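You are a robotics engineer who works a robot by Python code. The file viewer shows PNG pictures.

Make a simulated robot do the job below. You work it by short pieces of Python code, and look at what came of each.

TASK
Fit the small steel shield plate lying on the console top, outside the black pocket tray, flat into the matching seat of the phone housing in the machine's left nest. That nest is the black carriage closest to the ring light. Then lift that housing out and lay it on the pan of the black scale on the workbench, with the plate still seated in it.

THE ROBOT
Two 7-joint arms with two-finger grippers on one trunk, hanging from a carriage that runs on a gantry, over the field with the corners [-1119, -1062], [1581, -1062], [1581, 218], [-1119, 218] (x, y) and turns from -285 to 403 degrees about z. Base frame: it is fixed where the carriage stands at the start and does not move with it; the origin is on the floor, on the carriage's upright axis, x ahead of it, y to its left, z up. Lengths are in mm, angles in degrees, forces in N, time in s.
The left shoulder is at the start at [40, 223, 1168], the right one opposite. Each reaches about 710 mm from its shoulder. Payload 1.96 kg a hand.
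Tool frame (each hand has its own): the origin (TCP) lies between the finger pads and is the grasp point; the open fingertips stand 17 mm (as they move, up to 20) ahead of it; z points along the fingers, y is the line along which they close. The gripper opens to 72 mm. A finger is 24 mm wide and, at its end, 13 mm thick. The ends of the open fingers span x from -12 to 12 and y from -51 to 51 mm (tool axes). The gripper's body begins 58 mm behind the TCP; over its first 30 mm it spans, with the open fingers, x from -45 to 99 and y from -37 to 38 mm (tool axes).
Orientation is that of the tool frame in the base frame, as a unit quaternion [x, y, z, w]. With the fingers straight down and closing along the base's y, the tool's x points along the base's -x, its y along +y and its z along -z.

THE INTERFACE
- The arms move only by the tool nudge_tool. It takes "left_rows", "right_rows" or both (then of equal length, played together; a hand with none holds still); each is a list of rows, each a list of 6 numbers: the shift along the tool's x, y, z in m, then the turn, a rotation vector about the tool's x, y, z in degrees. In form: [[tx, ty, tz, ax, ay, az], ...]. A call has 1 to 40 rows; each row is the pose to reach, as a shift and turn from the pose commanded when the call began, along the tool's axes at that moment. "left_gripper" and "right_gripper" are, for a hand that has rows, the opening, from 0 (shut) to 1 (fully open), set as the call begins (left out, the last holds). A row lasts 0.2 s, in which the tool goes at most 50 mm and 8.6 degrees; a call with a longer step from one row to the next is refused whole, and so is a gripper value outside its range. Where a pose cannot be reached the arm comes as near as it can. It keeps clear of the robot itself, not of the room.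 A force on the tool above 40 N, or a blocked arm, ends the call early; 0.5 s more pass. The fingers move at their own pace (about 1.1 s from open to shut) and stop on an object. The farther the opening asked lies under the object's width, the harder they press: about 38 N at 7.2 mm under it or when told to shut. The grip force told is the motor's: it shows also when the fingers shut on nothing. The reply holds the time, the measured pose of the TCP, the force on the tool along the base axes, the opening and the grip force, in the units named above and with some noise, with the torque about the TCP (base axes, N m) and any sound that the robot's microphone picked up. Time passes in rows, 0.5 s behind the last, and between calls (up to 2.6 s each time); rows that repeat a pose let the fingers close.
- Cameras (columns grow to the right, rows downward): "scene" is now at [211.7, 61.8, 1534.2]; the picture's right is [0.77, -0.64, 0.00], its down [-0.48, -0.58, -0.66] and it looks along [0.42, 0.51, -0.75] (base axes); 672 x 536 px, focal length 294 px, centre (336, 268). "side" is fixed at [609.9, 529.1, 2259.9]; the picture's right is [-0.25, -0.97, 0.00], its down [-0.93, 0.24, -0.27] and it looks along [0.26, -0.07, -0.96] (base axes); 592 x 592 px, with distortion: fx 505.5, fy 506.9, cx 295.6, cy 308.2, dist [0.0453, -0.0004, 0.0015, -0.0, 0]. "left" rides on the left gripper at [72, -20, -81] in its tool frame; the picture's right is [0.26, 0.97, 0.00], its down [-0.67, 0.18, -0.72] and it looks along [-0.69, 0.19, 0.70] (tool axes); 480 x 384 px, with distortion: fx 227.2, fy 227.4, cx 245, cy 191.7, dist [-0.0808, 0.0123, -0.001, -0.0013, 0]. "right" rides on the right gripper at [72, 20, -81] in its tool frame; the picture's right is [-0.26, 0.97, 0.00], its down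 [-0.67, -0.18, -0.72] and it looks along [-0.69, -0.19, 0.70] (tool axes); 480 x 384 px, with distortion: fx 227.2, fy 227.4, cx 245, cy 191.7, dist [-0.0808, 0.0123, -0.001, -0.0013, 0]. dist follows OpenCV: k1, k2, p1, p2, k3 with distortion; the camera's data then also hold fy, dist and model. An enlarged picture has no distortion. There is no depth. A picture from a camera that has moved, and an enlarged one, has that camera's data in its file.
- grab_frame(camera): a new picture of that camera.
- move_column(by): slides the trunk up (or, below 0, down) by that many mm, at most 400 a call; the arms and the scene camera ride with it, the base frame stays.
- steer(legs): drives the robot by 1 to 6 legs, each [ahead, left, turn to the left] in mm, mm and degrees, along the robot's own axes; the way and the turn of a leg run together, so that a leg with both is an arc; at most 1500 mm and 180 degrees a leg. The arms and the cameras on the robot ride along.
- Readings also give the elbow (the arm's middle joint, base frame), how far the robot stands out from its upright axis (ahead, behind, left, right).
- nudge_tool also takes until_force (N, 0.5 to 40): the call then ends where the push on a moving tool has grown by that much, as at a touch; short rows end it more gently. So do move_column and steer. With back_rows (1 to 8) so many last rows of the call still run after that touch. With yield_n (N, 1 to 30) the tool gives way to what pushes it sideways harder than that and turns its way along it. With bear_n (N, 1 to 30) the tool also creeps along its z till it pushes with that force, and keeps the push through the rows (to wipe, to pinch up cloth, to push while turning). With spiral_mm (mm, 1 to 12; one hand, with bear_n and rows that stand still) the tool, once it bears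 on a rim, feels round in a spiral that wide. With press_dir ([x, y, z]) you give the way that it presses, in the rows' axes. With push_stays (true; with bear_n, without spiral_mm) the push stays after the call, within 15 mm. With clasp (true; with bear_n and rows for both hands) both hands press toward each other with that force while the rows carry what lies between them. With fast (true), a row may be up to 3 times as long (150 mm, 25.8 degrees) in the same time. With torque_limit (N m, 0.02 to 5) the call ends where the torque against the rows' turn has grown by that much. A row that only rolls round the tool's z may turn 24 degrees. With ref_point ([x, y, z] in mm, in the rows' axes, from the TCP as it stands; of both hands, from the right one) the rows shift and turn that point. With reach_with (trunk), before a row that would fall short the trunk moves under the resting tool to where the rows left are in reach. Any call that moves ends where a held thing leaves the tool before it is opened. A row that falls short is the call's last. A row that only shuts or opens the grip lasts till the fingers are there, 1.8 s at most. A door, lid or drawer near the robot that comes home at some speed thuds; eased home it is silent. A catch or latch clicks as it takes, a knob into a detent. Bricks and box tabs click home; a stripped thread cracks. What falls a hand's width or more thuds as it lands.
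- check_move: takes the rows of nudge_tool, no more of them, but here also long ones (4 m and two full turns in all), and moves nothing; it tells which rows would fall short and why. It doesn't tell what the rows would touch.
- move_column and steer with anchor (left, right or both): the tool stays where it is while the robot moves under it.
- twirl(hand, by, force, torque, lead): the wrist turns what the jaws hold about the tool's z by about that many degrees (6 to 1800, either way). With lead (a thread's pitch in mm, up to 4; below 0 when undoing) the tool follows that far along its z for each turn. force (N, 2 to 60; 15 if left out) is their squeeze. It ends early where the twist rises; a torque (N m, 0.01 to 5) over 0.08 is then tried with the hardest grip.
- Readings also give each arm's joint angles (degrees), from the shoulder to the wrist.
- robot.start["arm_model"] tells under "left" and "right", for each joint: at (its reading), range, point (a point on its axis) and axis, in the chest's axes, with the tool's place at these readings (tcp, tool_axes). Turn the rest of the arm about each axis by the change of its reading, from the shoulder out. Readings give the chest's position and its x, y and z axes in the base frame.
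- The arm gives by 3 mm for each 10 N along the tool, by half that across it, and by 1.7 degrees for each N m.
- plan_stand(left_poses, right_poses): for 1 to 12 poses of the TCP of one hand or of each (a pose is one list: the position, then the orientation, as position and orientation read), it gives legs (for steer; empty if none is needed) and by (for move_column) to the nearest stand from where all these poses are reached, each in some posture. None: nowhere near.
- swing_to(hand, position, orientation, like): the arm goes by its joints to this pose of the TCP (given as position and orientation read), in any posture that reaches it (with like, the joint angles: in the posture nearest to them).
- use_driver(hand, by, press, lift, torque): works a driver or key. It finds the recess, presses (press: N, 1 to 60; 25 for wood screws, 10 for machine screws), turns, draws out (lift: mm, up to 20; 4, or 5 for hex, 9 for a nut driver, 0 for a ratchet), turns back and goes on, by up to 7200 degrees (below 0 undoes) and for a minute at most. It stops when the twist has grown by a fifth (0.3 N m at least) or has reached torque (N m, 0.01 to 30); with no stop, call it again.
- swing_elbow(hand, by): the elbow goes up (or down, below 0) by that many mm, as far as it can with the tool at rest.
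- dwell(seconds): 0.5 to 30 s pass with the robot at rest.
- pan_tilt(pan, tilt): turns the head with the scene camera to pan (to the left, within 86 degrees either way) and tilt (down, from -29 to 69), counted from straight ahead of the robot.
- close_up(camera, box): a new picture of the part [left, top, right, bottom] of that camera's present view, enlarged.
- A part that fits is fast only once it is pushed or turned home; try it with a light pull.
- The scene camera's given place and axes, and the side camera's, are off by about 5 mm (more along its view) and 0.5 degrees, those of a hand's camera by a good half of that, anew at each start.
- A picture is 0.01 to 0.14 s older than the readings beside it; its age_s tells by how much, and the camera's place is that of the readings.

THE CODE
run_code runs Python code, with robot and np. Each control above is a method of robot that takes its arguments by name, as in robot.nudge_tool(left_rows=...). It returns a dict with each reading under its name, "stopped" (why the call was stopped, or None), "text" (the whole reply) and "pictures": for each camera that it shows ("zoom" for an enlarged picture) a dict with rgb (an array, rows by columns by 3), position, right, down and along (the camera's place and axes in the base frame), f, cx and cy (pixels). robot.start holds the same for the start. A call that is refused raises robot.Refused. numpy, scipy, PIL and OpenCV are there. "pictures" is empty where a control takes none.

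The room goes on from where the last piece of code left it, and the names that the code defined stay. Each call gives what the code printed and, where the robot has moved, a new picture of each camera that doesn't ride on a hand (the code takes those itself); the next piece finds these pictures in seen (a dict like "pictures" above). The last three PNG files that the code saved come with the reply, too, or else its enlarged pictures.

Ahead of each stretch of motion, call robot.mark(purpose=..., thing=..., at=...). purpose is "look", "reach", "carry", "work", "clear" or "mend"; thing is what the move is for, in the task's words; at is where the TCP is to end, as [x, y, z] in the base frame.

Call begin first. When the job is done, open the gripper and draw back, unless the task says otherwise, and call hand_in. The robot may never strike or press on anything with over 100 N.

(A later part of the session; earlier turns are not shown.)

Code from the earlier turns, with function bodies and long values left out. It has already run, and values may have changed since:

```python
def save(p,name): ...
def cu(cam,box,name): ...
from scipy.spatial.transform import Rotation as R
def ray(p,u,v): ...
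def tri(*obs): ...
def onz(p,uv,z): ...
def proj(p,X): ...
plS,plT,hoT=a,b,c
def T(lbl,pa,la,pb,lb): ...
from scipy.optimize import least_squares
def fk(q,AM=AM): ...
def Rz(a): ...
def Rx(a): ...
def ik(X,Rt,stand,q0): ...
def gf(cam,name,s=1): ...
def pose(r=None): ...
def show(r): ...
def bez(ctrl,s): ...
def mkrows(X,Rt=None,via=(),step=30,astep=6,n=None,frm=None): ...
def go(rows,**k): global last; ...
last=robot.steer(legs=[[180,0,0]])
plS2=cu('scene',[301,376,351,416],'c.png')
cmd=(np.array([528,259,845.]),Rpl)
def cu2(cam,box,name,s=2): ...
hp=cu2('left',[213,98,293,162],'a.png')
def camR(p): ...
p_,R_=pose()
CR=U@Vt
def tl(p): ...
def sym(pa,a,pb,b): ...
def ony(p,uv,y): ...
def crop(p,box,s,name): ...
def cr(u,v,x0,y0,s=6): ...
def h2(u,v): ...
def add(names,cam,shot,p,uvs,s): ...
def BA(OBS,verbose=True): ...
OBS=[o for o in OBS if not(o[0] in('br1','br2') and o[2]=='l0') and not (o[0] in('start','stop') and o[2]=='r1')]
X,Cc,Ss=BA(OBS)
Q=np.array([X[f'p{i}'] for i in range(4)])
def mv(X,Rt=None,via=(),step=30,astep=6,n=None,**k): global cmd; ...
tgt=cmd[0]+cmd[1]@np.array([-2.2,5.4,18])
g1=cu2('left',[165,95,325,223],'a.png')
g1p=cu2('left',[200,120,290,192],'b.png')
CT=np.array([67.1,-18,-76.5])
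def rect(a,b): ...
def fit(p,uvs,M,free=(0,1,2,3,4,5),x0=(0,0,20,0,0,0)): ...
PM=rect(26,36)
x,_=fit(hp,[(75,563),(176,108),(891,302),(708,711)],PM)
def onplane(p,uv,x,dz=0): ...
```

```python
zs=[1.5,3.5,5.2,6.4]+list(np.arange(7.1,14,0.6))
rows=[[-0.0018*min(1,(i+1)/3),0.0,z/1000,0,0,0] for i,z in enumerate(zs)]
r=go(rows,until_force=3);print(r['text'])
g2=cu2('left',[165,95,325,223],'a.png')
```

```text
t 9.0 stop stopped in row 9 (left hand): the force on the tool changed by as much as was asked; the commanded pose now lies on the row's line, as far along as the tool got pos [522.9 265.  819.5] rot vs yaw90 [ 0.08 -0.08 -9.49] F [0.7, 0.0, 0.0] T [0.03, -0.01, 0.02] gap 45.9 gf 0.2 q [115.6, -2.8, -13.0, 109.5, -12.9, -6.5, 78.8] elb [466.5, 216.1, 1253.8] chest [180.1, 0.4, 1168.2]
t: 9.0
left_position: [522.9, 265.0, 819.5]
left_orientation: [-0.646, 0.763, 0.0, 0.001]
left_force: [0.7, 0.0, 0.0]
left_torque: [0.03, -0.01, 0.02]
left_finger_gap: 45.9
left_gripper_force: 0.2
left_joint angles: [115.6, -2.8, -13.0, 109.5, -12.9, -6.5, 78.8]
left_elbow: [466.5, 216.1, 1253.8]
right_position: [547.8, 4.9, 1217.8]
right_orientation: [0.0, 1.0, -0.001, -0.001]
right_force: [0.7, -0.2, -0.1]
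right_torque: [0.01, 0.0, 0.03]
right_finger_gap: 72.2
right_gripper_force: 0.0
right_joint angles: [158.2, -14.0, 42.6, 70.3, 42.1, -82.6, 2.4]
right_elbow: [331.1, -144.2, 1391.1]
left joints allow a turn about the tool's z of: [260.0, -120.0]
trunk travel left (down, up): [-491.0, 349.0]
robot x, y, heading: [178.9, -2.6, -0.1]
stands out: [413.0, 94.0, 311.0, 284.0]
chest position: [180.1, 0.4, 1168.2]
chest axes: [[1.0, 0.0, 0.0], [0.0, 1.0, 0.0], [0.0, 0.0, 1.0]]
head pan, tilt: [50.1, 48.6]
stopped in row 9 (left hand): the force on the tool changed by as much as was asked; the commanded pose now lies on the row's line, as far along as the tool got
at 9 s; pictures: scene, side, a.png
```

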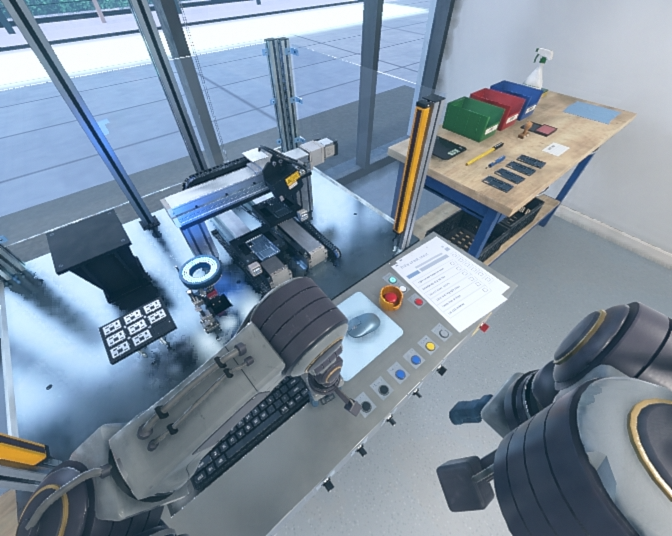

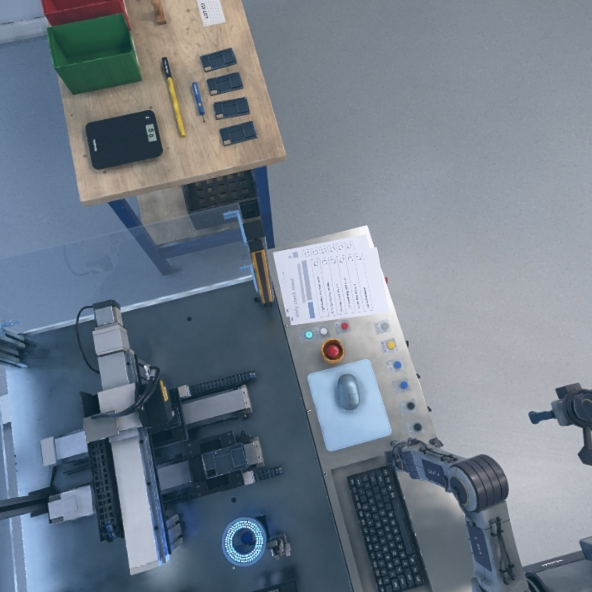

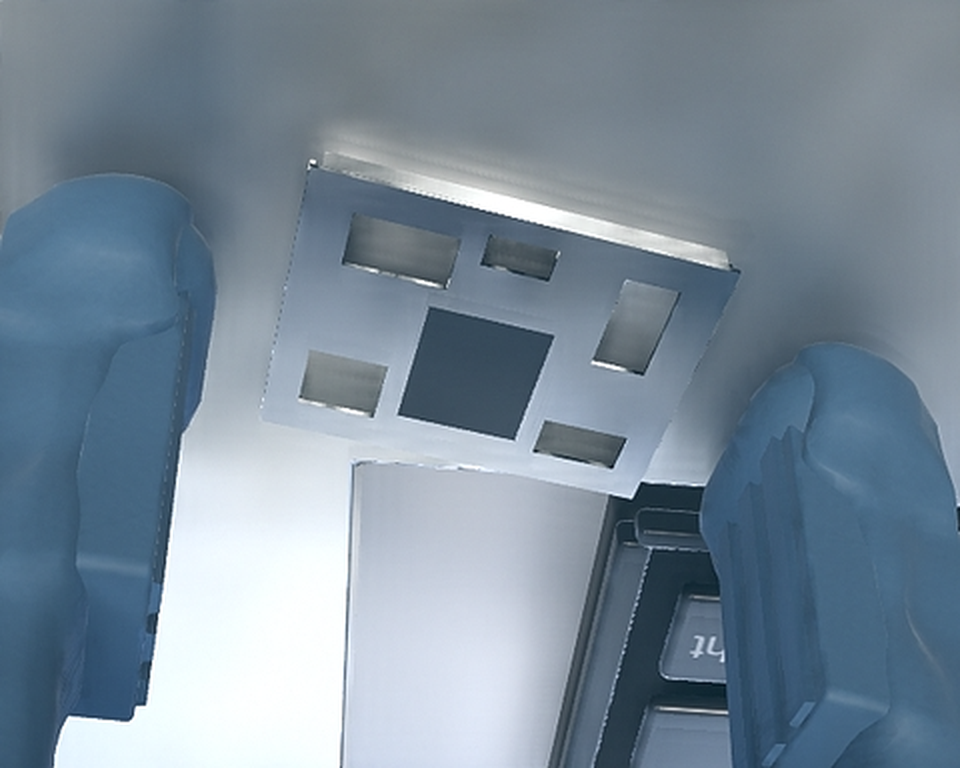

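```python
PM8=np.r_[PM,[[-9,-6,0],[3,-6,0],[3,5,0],[-9,5,0]]]
u8=[(261,419),(309,166),(740,272),(634,499),(398,413),(429,307),(554,336),(514,440)]
print(fit(g2,u8,PM8));print(fit(g2,u8[:4],PM,free=(0,1,2,5)))
for q in ([120.7, -4.1, -13.1, 112.0, -13.4, -9.3, 79.5],[117.4, -3.5, -12.9, 111.1, -13.0, -6.8, 79.1],last['left_joint angles']): print(fk(np.array(q))[0]+[180.1,.4,1168.2])
print(g2['position'],g1['position'],g1p['position'],hp['position'])
```

```text
(array([ 0.85,  0.95, 18.59, -1.03,  0.  , -0.23]), 0.61)
(array([ 0.99,  0.96, 18.44,  0.  ,  0.  ,  0.1 ]), 1.09)
[527.51 260.14 845.13]
[522.37 261.69 828.21]
[524.18 264.62 820.21]
[531.5 189.6 900. ] [529.1 186.7 908.3] [529.1 186.7 908.3] [535.3 184.4 925.5]
at 9 s; pictures: none, as the robot has not moved
```

```python
r=go([[0.0003,0.0006,-0.0005,0,0,0]]*4,left_gripper=29/72)
g3=cu2('left',[165,95,325,223],'a.png')
```

```text
t 14.7 stop None pos [522.7 264.  822. ] rot vs yaw90 [ 0.08 -0.08 -9.49] F [-1.3, -1.6, 5.4] T [-0.01, 0.03, -0.02] gap 29.3 gf 0.1 q [116.0, -2.9, -13.0, 109.9, -12.9, -6.6, 78.8] elb [465.3, 214.8, 1258.4] chest [180.1, 0.5, 1168.3]
at 15 s; pictures: scene, side, a.png
```

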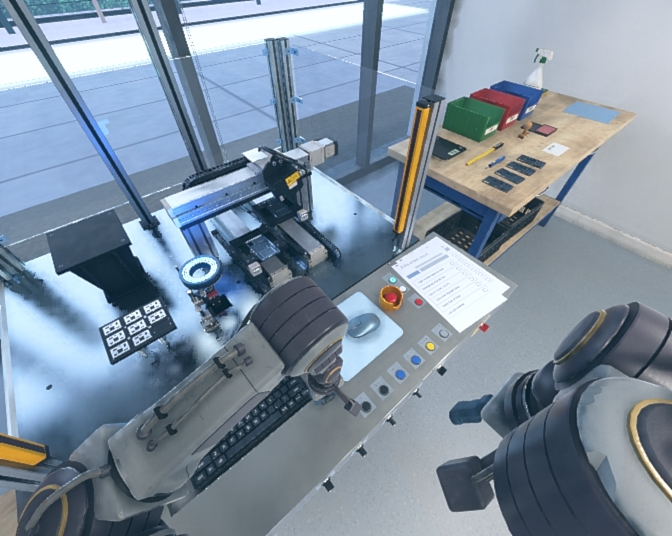

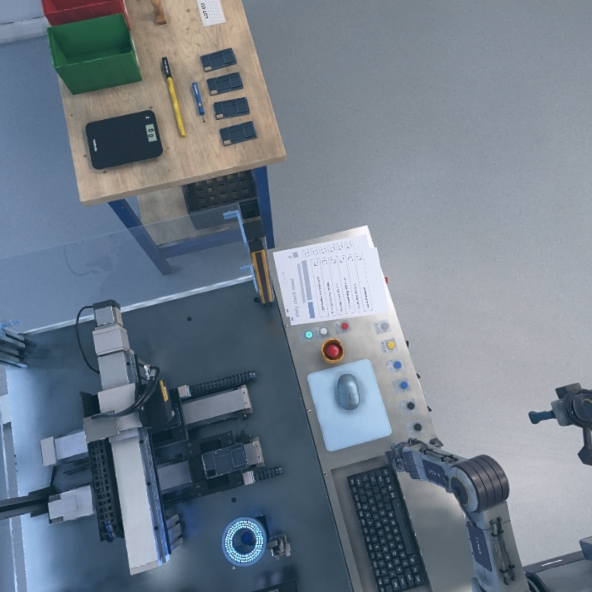

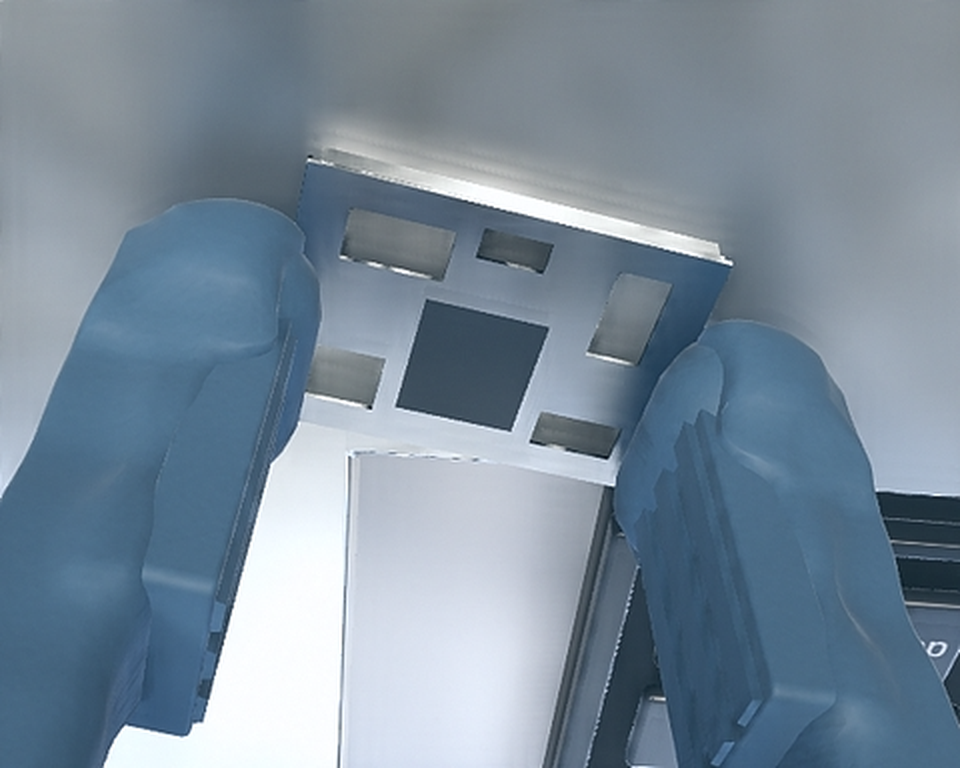

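```python
u6=[(307,161),(732,267),(396,405),(426,299),(549,328),(511,431)]
x3,e=fit(g3,u6,PM8[[1,2,4,5,6,7]]);print(x3,e)
print(fit(g3,u6,PM8[[1,2,4,5,6,7]],free=(0,1,2,5),x0=(0,0,20,-1,0,0)))
print('nail',sym(g3,(303,236),g3,(698,335)),sym(g2,(193,213),g2,(799,355)))
print('pad',sym(g3,(282,320),g3,(716,415)),sym(g2,(179,292),g2,(804,433)))
print('ridge',sym(g3,(224,603),g3,(751,699)),sym(g2,(162,584),g2,(803,702)))
a1=cu2('left',[180,118,250,174],'a.png');a2=cu2('left',[245,135,315,191],'b.png')
print(last['text'])
```

```text
[ 0.22  0.78 20.49 -1.29  0.43 -0.32] 0.22
(array([ 0.19,  0.79, 20.52, -1.  ,  0.  , -0.19]), 0.4)
nail (array([  9.94, -16.55,  15.1 ]), array([ 9.45, 16.54, 14.79])) (array([ 10.57, -24.94,  13.74]), array([10.47, 24.94, 13.68]))
pad (array([  8.96, -17.01,   5.  ]), array([ 8.98, 17.01,  5.01])) (array([  9.1 , -24.56,   5.45]), array([ 8.9 , 24.56,  5.3 ]))
ridge (array([  5.64, -17.46, -20.48]), array([  5.54,  17.46, -20.59])) (array([  5.66, -21.33, -19.85]), array([  5.51,  21.33, -20.02]))
t: 14.7
left_position: [522.7, 264.0, 822.0]
left_orientation: [-0.646, 0.763, 0.0, 0.001]
left_force: [-1.3, -1.6, 5.4]
left_mean force: [-0.62, -0.45, 5.22]
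left_torque: [-0.01, 0.03, -0.02]
left_finger_gap: 29.3
left_gripper_force: 0.1
left_joint angles: [116.0, -2.9, -13.0, 109.9, -12.9, -6.6, 78.8]
left_elbow: [465.3, 214.8, 1258.4]
right_position: [547.8, 5.0, 1217.9]
right_orientation: [0.0, 1.0, -0.001, -0.001]
right_force: [0.6, -0.1, 0.2]
right_mean force: [-0.08, 0.05, -0.24]
right_torque: [0.02, 0.0, -0.01]
right_finger_gap: 72.2
right_gripper_force: 0.0
right_joint angles: [158.2, -14.0, 42.7, 70.3, 42.1, -82.6, 2.4]
right_elbow: [331.1, -144.2, 1391.1]
left joints allow a turn about the tool's z of: [260.0, -120.0]
trunk travel left (down, up): [-491.0, 349.0]
robot x, y, heading: [178.9, -2.6, -0.1]
stands out: [413.0, 94.0, 311.0, 284.0]
chest position: [180.1, 0.5, 1168.3]
chest axes: [[1.0, 0.0, 0.0001], [0.0, 1.0, 0.0001], [-0.0001, -0.0001, 1.0]]
head pan, tilt: [50.1, 48.6]
at 15 s; pictures: a.png, b.png
```

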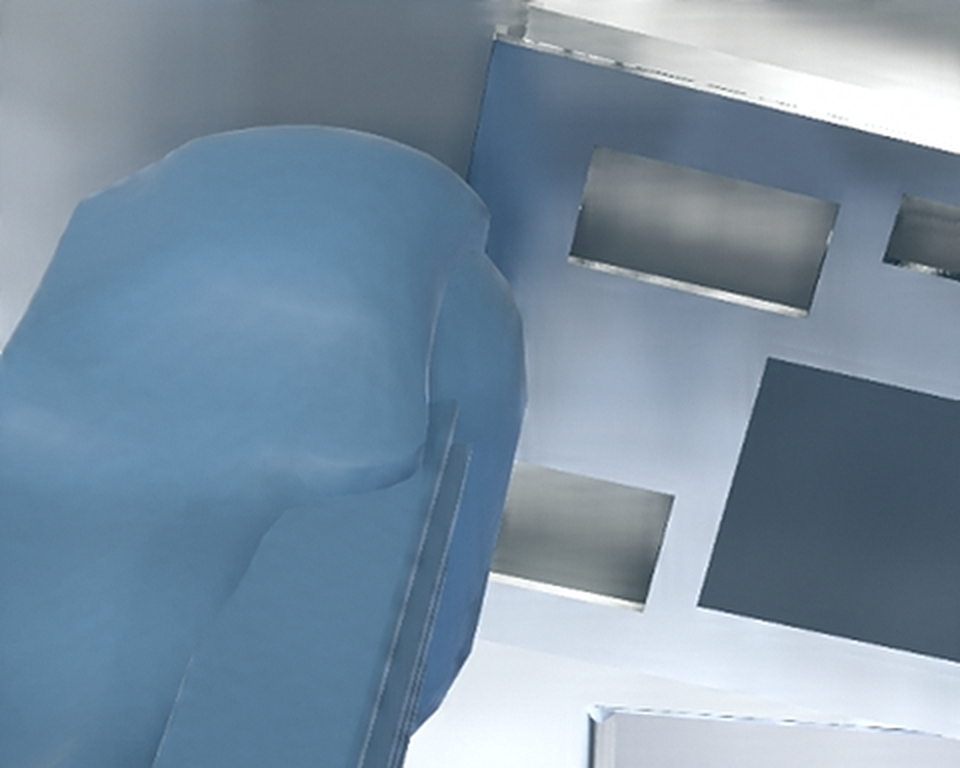

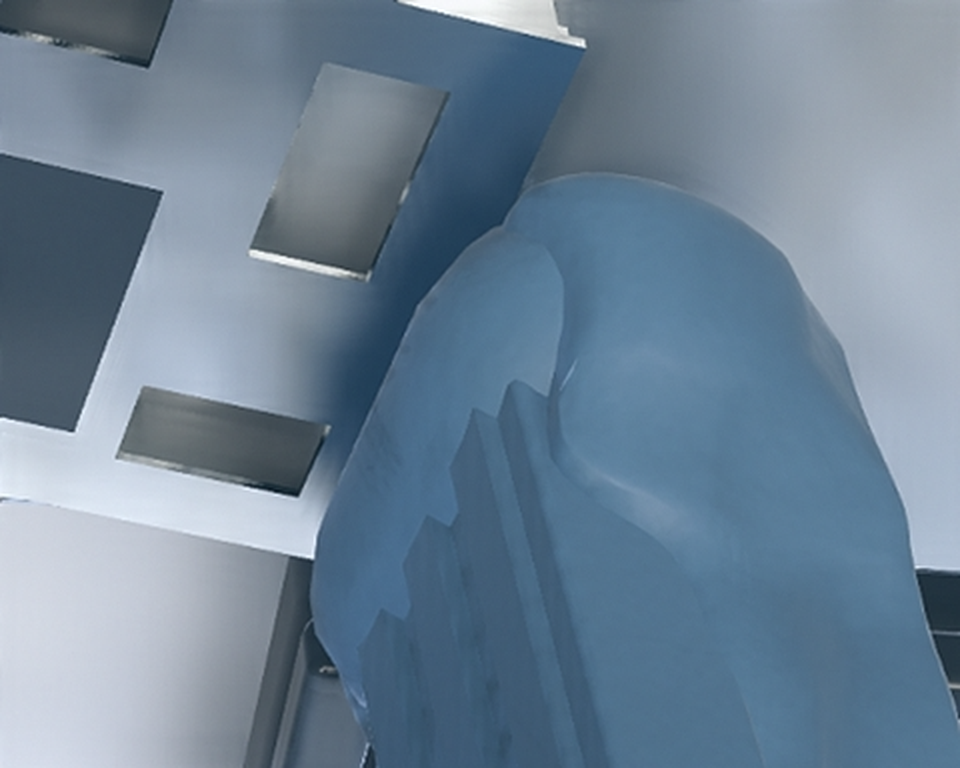

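```python
x2,_=fit(g2,[u8[i] for i in (1,2,4,5,6,7)],PM8[[1,2,4,5,6,7]])
x1,_=fit(g1,[(257,391),(303,152),(706,251),(608,468)],PM)
print(onplane(hp,(221,645),x,3.3),onplane(g1,(343,432),x1,3.3),onplane(g2,(353,462),x2,3.3),onplane(g3,(349,452),x3,3.3),onplane(a1,(589,706),x3,3.3))
for p_i,uv in ((a1,(300,125)),(a1,(468,182)),(a2,(590,173)),(a2,(527,190)),(a2,(417,306))):
    o,d=ray(tl(p_i),*uv);print(uv,[ (o+d*(xx-o[0])/d[0]).round(1) for xx in (12,8,4,0)])
uv=proj(seen['scene'],[523,264,810]);s1=cu('scene',[uv[0]-25,uv[1]-20,uv[0]+25,uv[1]+20],'a.png')
s2=cu('scene',[440,380,510,436],'b.png')
s3=cu('side',[520,395,565,440],'c.png')
```

```text
[-18.44  -8.93   3.3 ] [-18.42  -8.71   3.3 ] [-18.49  -8.5    3.3 ] [-18.57  -8.9    3.3 ] [-18.43  -8.99   3.3 ]
(300, 125) [array([ 12. , -22.9,  14.3]), array([  8. , -23.3,  20.9]), array([  4. , -23.7,  27.5]), array([  0. , -24. ,  34.1])]
(468, 182) [array([ 12. , -17.3,  13.3]), array([  8. , -17.2,  19.8]), array([  4. , -17.2,  26.3]), array([  0. , -17.1,  32.8])]
(590, 173) [array([12. , 18.6, 14.2]), array([ 8. , 21.3, 20.7]), array([ 4. , 23.9, 27.3]), array([ 0. , 26.6, 33.9])]
(527, 190) [array([12. , 16. , 12.2]), array([ 8. , 18.4, 18.6]), array([ 4. , 20.9, 25. ]), array([ 0. , 23.4, 31.5])]
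(417, 306) [array([12. , 11.1,  3.9]), array([ 8. , 13.2,  9.7]), array([ 4. , 15.3, 15.6]), array([ 0. , 17.4, 21.4])]
at 15 s; pictures: a.png, b.png, c.png
```

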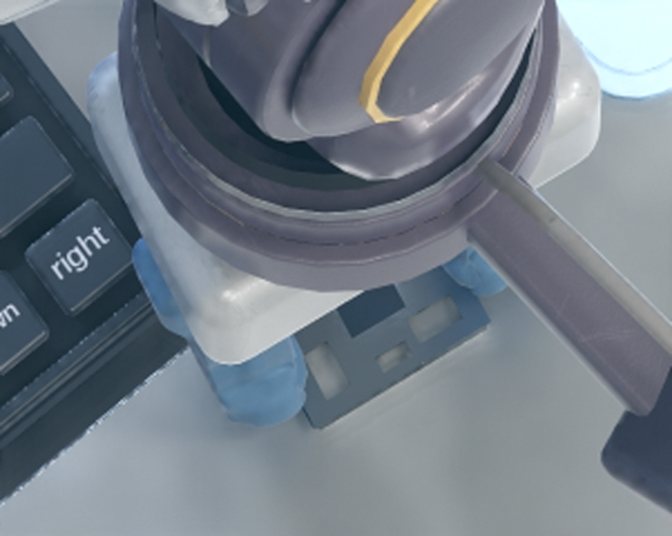

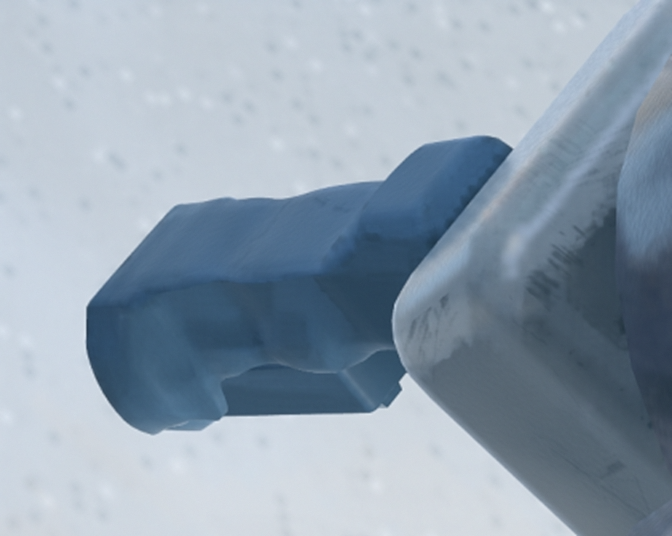

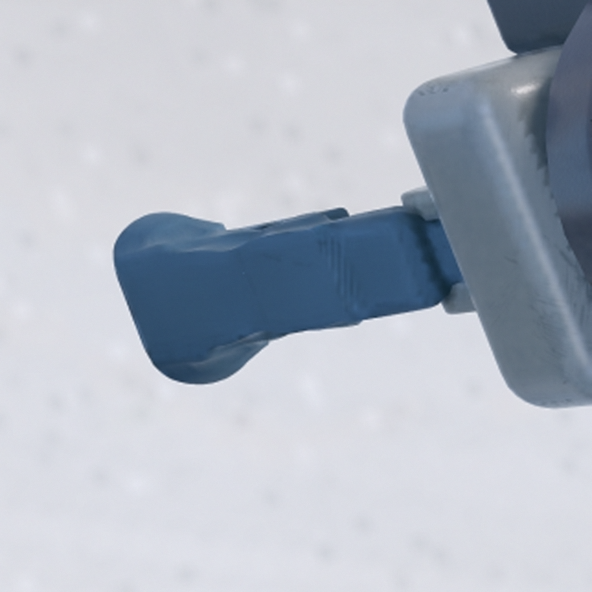

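```python
r=go([[0,0,z/1000,0,0,0] for z in (1,2,3)])
g4=cu2('left',[165,95,325,223],'a.png')
```

```text
t 15.5 stop None pos [522.7 264.  821.9] rot vs yaw90 [ 0.16 -0.   -9.49] F [-1.1, 0.2, 11.9] T [0.0, 0.02, 0.04] gap 29.3 gf 0.0 q [115.9, -3.0, -12.9, 110.0, -12.8, -6.4, 78.9] elb [466.1, 214.4, 1257.5] chest [179.8, 0.0, 1168.7]
at 15 s; pictures: scene, side, a.png
```

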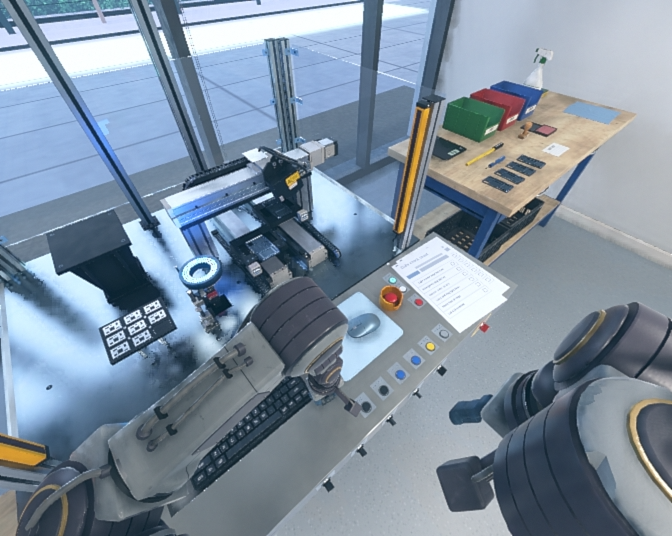

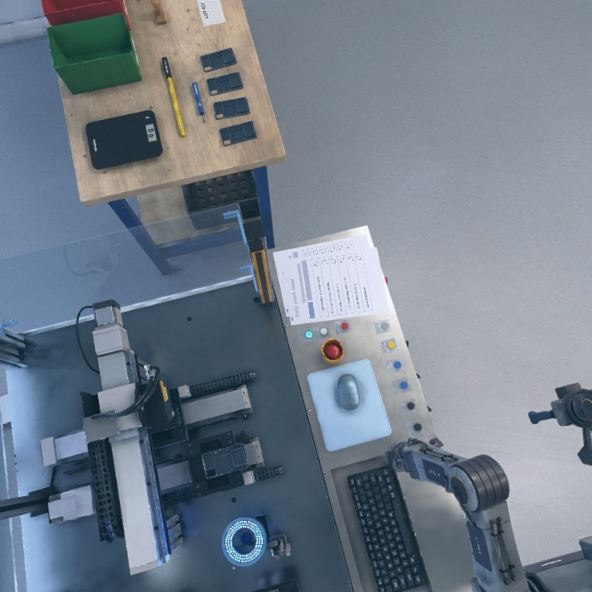

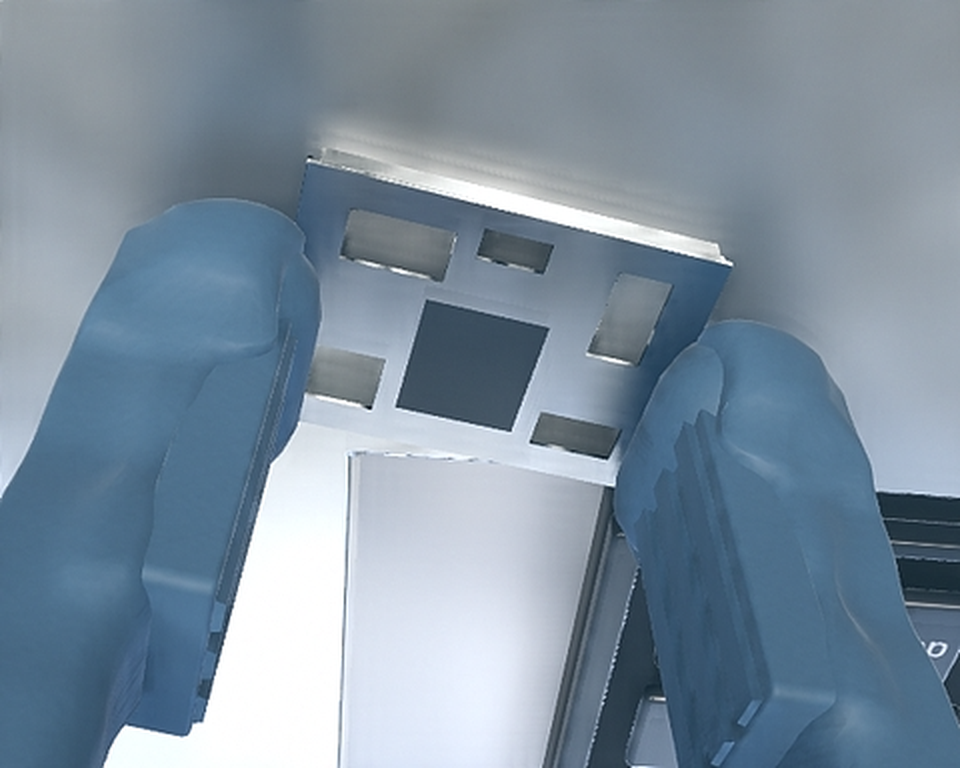

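```python
def sym2(pa,a,pb,b):
    A,B=sym(pa,a,pb,b);return ((A*[1,-1,1]+B)/2).round(1),round(float(np.linalg.norm(A*[1,-1,1]-B)),2)
L=[(78,203),(120,180),(165,158),(200,139),(250,128),(300,125),(350,130),(400,143),(440,163),(470,187),(490,220)]
Rr=[(503,228),(527,190),(555,177),(590,173),(630,176),(670,186),(705,199),(745,224),(781,252),(810,300),(845,352)]
def ang(p,uv):
    o,d=ray(tl(p),*uv);return round(float(np.degrees(np.arctan2(-d[0],d[2]))),2),round(float((o+d*(20-o[2])/d[2])[1]),1)
print([ang(a1,u) for u in L]);print([ang(a2,u) for u in Rr])
print(sym2(a1,(78,203),a2,(781,252)),sym2(a1,(490,220),a2,(503,228)),sym2(a1,(487,252),a2,(503,228)))
b1=cu2('left',[178,120,228,160],'a.png');b2=cu2('left',[265,140,315,180],'b.png')
b3=cu2('right',[140,150,210,206],'c.png')
```

```text
[(33.41, -30.5), (32.86, -29.1), (32.32, -27.7), (31.86, -26.6), (31.48, -24.9), (31.24, -23.3), (31.12, -21.5), (31.15, -19.8), (31.32, -18.3), (31.61, -17.1), (32.09, -16.2)]
[(32.65, 18.8), (31.86, 19.0), (31.51, 19.8), (31.29, 21.0), (31.17, 22.5), (31.18, 24.1), (31.27, 25.6), (31.55, 27.6), (31.91, 29.5), (32.67, 31.5), (33.49, 34.0)]
(array([ 4.8, 30.3, 20.6]), 3.03) (array([ 9.8, 16.3, 13.8]), 1.03) (array([ 9.5, 16.2, 13.4]), 0.01)
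at 15 s; pictures: a.png, b.png, c.png
```

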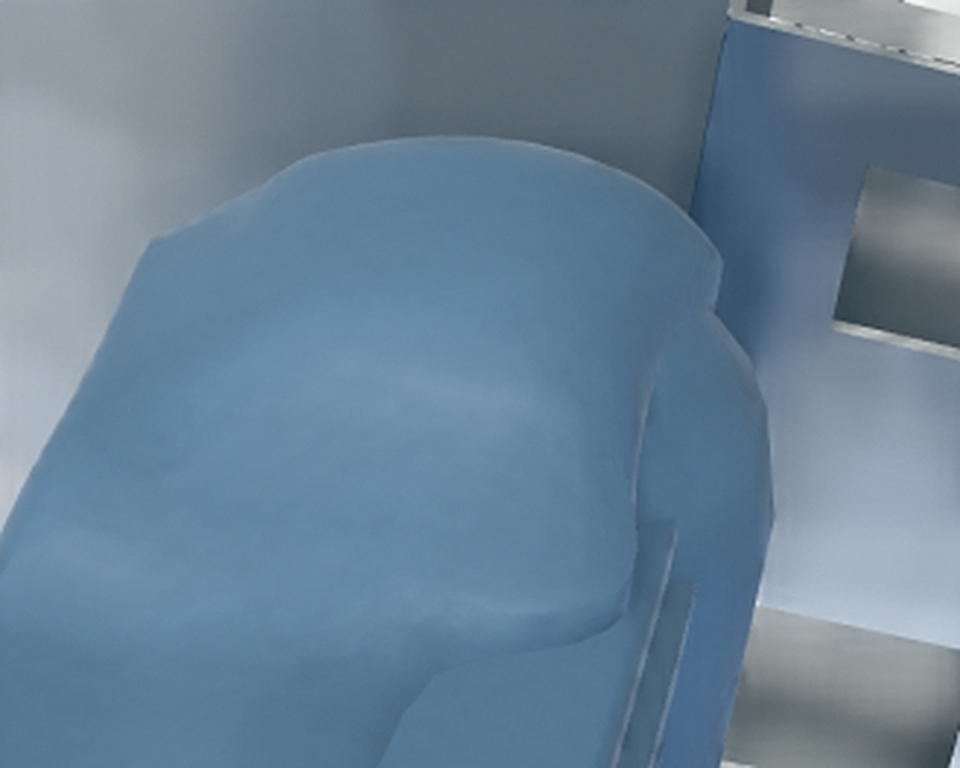

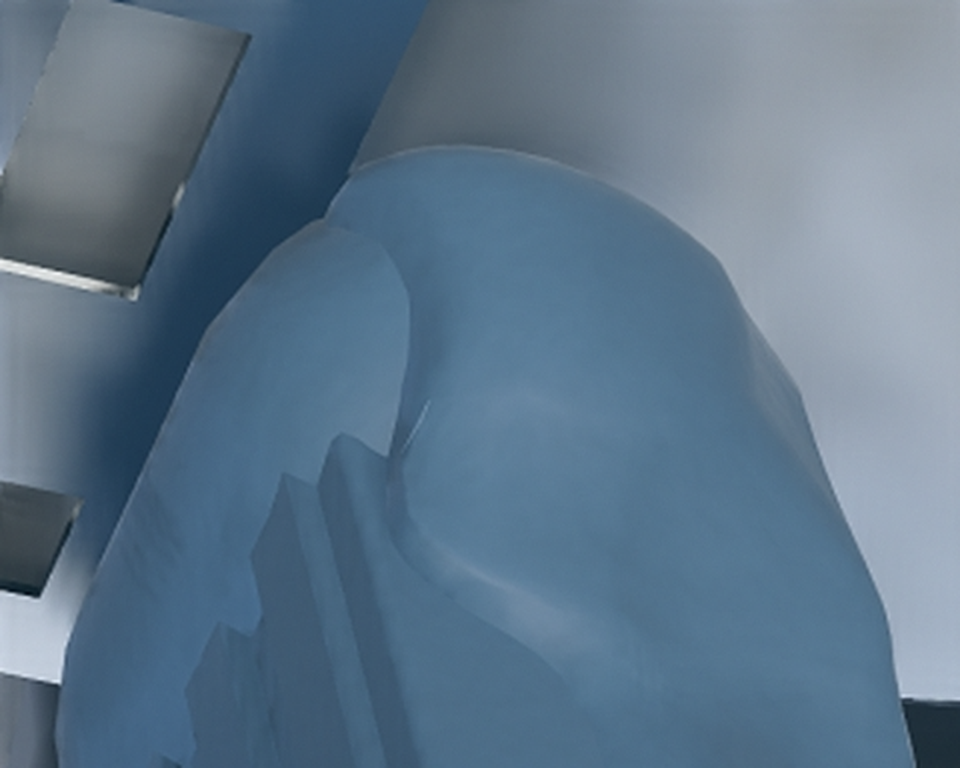

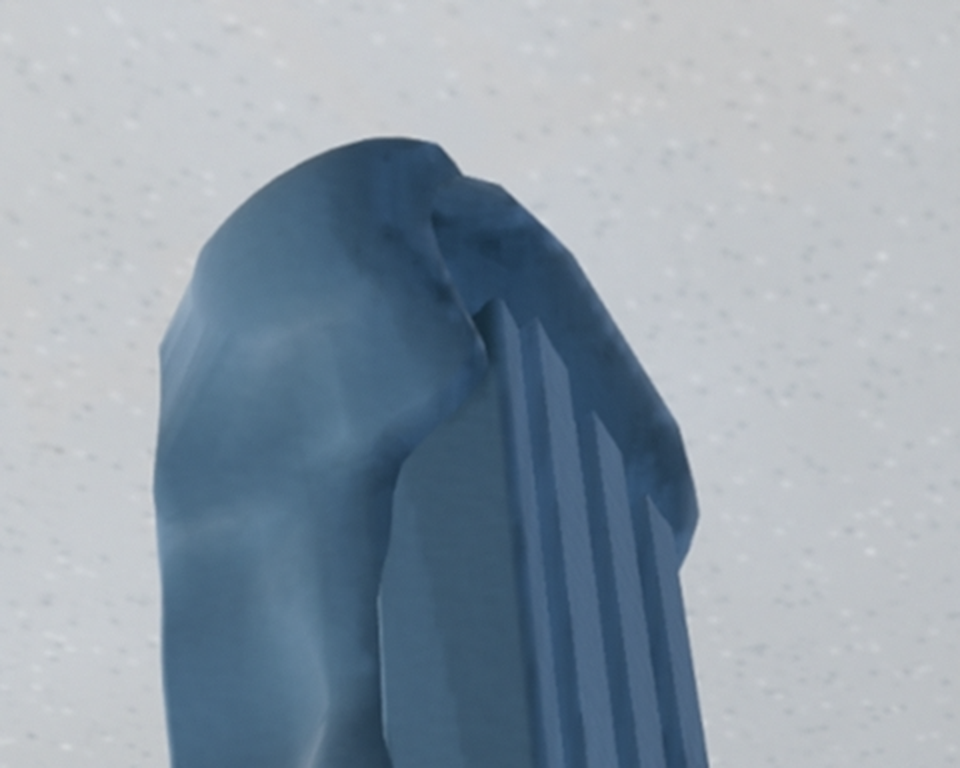

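```python
robot.mark(purpose='mend',thing='steel shield plate',at=[523,264,819])
r=go([[0,0,0,0,0,0]],left_gripper=37/72)
g5=cu2('left',[165,95,325,223],'a.png')
```

```text
t 16.7 stop None pos [523.7 263.1 821.7] rot vs yaw90 [ 0.08 -0.08 -9.49] F [-0.7, -0.4, 0.9] T [0.01, 0.02, 0.0] gap 36.8 gf 0.0 q [116.1, -3.0, -12.9, 110.1, -12.8, -6.4, 78.9] elb [466.1, 214.4, 1257.5] chest [179.6, -0.4, 1168.6]
at 17 s; pictures: scene, side, a.png
```

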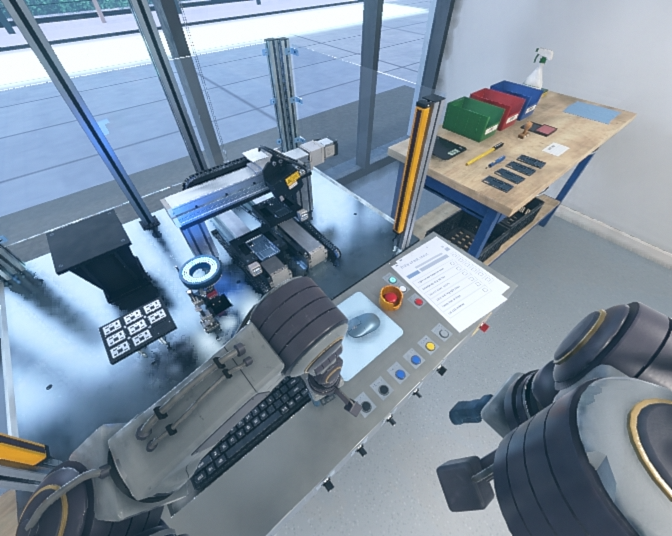

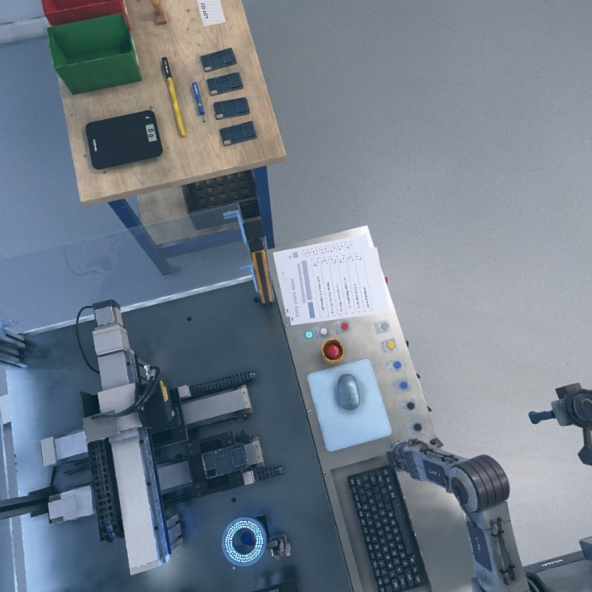

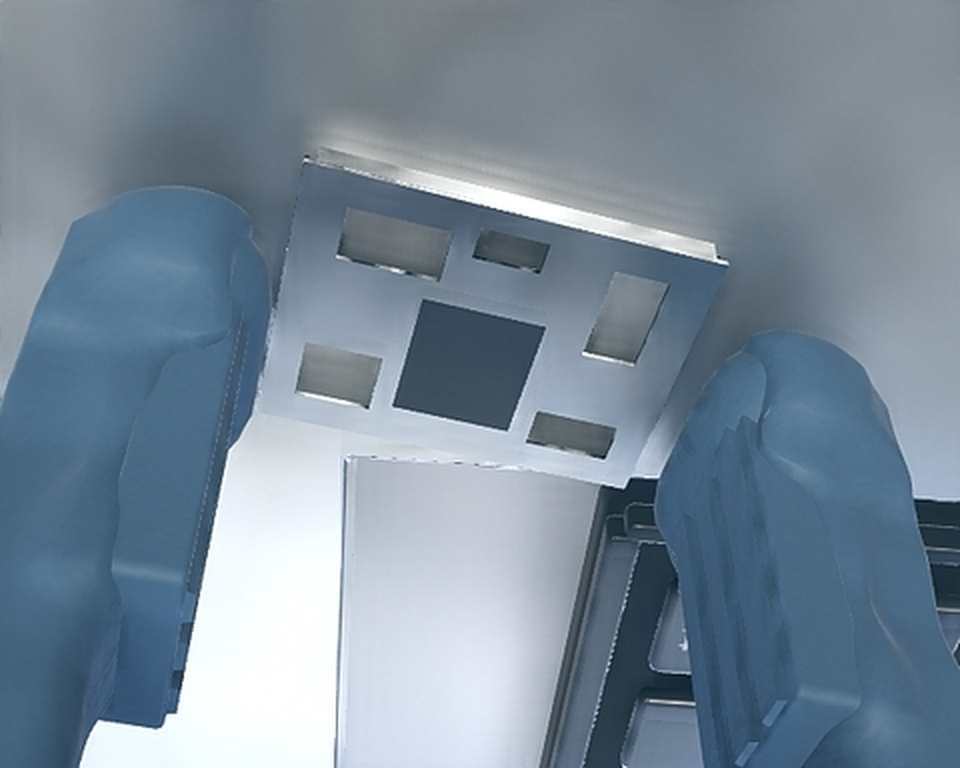

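```python
print(last['text'][-300:])
print(fit(g5,[(303,162),(728,267),(392,405),(423,299),(545,327),(507,431)],PM8[[1,2,4,5,6,7]]))
r=go([[0,0,z/1000,0,0,0] for z in (1.2,2.4,3.4,4.0)])
g6=cu2('left',[165,95,325,223],'a.png')
print(last['text'][-300:])
```

```text
urn about the tool's z of: [260.0, -120.0]
trunk travel left (down, up): [-491.0, 349.0]
robot x, y, heading: [178.9, -2.6, -0.1]
stands out: [413.0, 94.0, 310.0, 284.0]
chest position: [179.6, -0.4, 1168.6]
chest axes: [[1.0, 0.0, 0.0], [0.0, 1.0, 0.0], [0.0, 0.0, 1.0]]
head pan, tilt: [50.1, 48.6]
(array([ 0.11,  0.47, 20.52, -0.72,  0.54, -0.13]), 0.45)
t 17.6 stop None pos [522.1 262.8 820.8] rot vs yaw90 [ 0.    0.   -9.57] F [-3.2, -3.2, 19.4] T [-0.09, 0.08, 0.06] gap 36.8 gf 0.1 q [115.6, -2.7, -12.9, 109.8, -12.9, -6.3, 78.7] elb [469.2, 217.1, 1256.6] chest [179.8, -0.5, 1168.9]
z of: [260.0, -120.0]
trunk travel left (down, up): [-491.0, 349.0]
robot x, y, heading: [178.8, -2.6, -0.1]
stands out: [413.0, 94.0, 310.0, 284.0]
chest position: [179.8, -0.5, 1168.9]
chest axes: [[1.0, -0.0001, 0.0002], [0.0001, 1.0, -0.0001], [-0.0002, 0.0001, 1.0]]
head pan, tilt: [50.1, 48.6]
at 18 s; pictures: scene, side, a.png
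```

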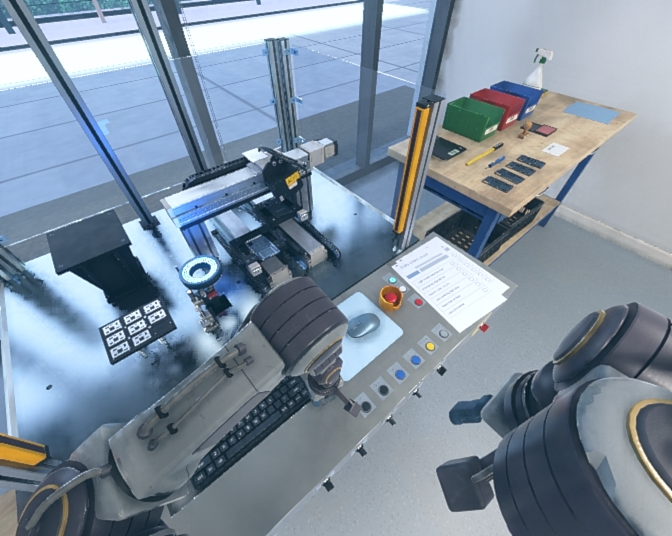

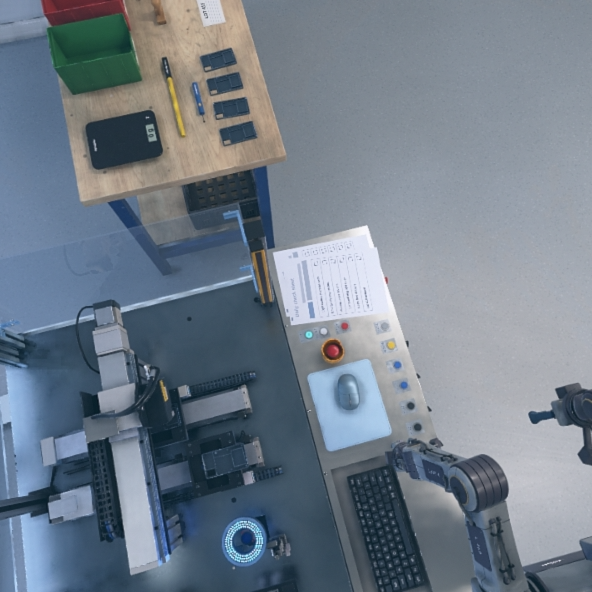

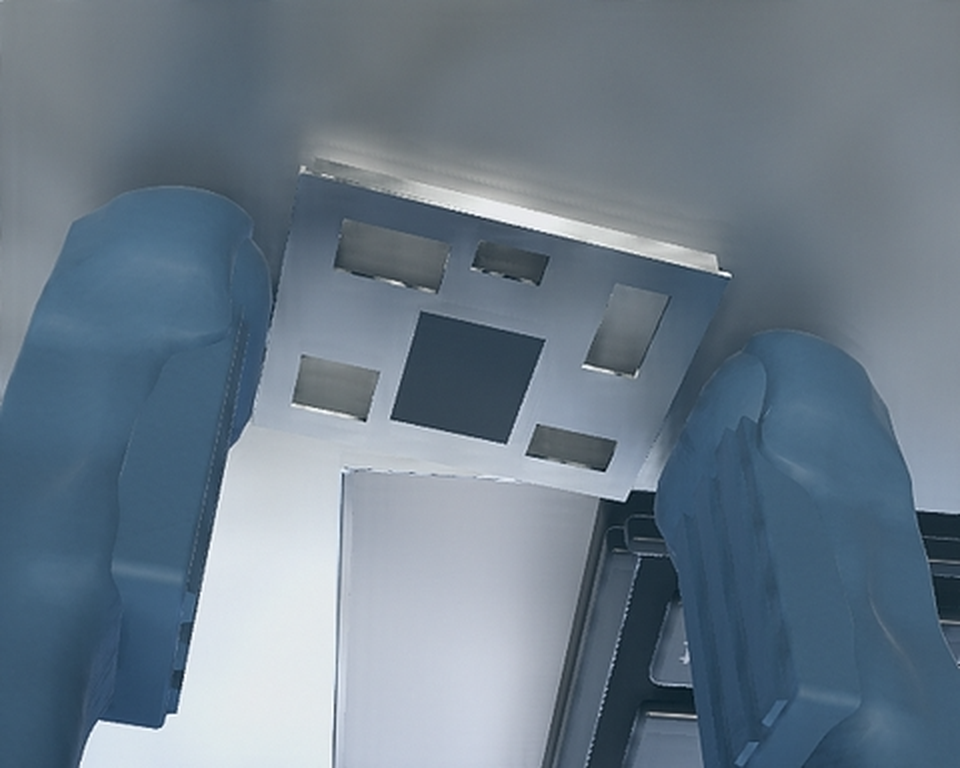

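```python
I6=[1,2,4,5,6,7]
for p,u in ((g2,[u8[i] for i in I6]),(g3,u6),(g5,[(303,162),(728,267),(392,405),(423,299),(545,327),(507,431)]),(g6,[(300,173),(731,279),(390,418),(421,311),(545,340),(507,444)])):
    print(fit(p,u,PM8[I6],free=(0,1,2,5),x0=(0,0,20,-.9,.3,0)),p['position'])
```

```text
(array([ 0.92,  0.92, 18.48, -0.9 ,  0.3 , -0.17]), 0.7) [531.5 189.6 900. ]
(array([ 0.24,  0.77, 20.44, -0.9 ,  0.3 , -0.16]), 0.31) [530.3 189.1 902.3]
(array([ 0.05,  0.48, 20.6 , -0.9 ,  0.3 , -0.19]), 0.48) [530.  189.  901.5]
(array([ 0.23,  0.37, 18.47, -0.9 ,  0.3 , -0.15]), 0.33) [529.6 188.8 899.9]
at 18 s; pictures: none, as the robot has not moved
```

```python
r=go([[0,0,0.0005,0,0,0]]*2,left_gripper=29.5/72)
g7=cu2('left',[165,95,325,223],'a.png')
```

```text
t 18.7 stop stopped in row 1 (left hand): the force on the tool passed its limit at 52 N (the readings are from after the stop); the commanded pose is now the measured one pos [523.3 264.2 821.8] rot vs yaw90 [-0.08  0.08 -9.57] F [-0.1, 0.7, 5.7] T [0.01, 0.06, 0.0] gap 27.2 gf 0.8 q [116.1, -2.7, -12.9, 109.9, -12.9, -6.9, 78.7] elb [466.5, 214.1, 1254.7] chest [179.9, 0.0, 1168.3]
at 19 s; hardest force stop 52 N; pictures: scene, side, a.png
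```

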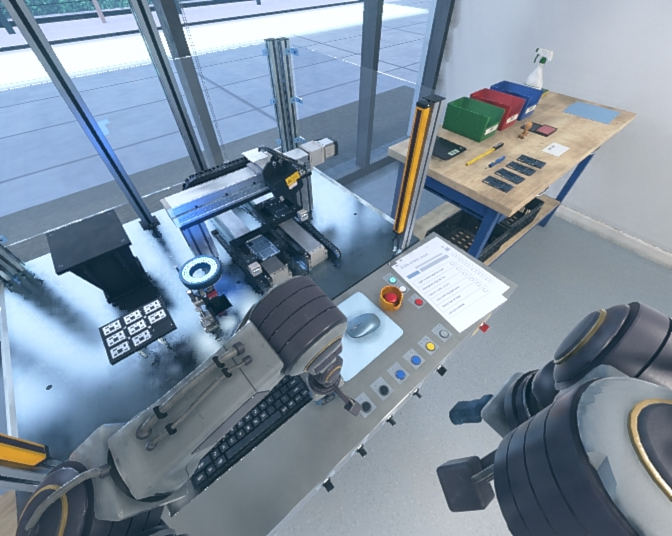

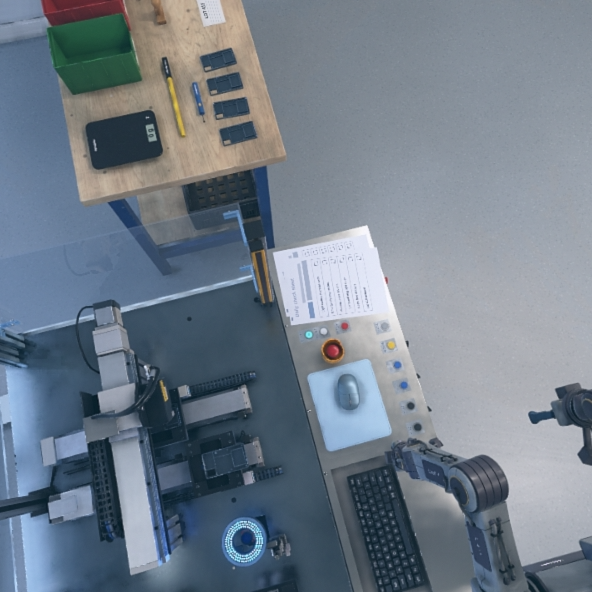

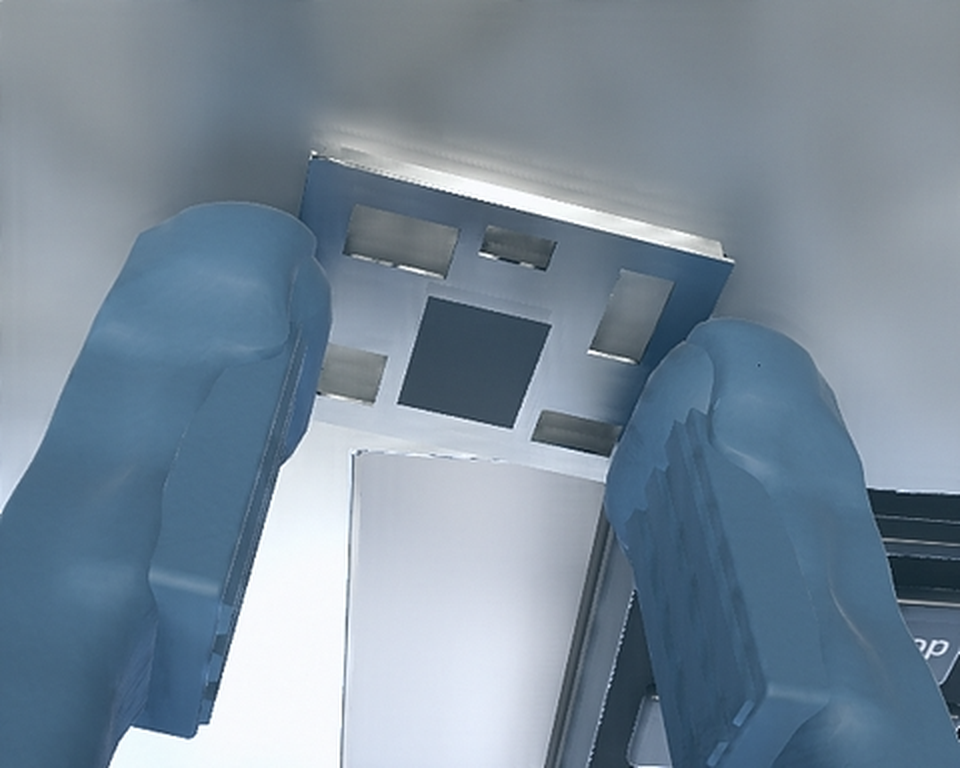

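```python
print(fit(g7,[(310,158),(735,263),(398,402),(428,296),(551,324),(513,428)],PM8[I6],free=(0,1,2,5),x0=(0,0,20,-.9,.3,0)))
def cor(p,cam,shot=None):
    q=dict(p);e=Cc[cam]+(Ss[shot] if shot else 0);C=camR(p)
    q['position']=np.array(p['position'])+C@e[:3];C=C@R.from_rotvec(e[3:],degrees=True).as_matrix()
    q['right'],q['down'],q['along']=C.T;return q
print('key right',tri((cor(plS,'S','s0'),(50,222)),(cor(plT,'T','t'),(121,520)),(cor(plS2,'S','s1'),(54,217))), X['rc'])
print('kb corner',tri((cor(plS,'S','s0'),(146,231)),(cor(plT,'T','t'),(148,416)),(cor(plS2,'S','s1'),(163,222))))
k1=cu2('left',[205,150,365,278],'a.png')
k2=cu('side',[365,440,415,490],'b.png')
```

```text
(array([ 0.49,  0.92, 20.65, -0.9 ,  0.3 , -0.22]), 0.31)
key right (array([487.46, 304.22, 797.45]), [0.3, 0.2, 0.1]) [532.94 277.95 798.05]
kb corner (array([503.34, 292.64, 790.91]), [0.0, 0.1, 0.1])
at 19 s; pictures: a.png, b.png
```

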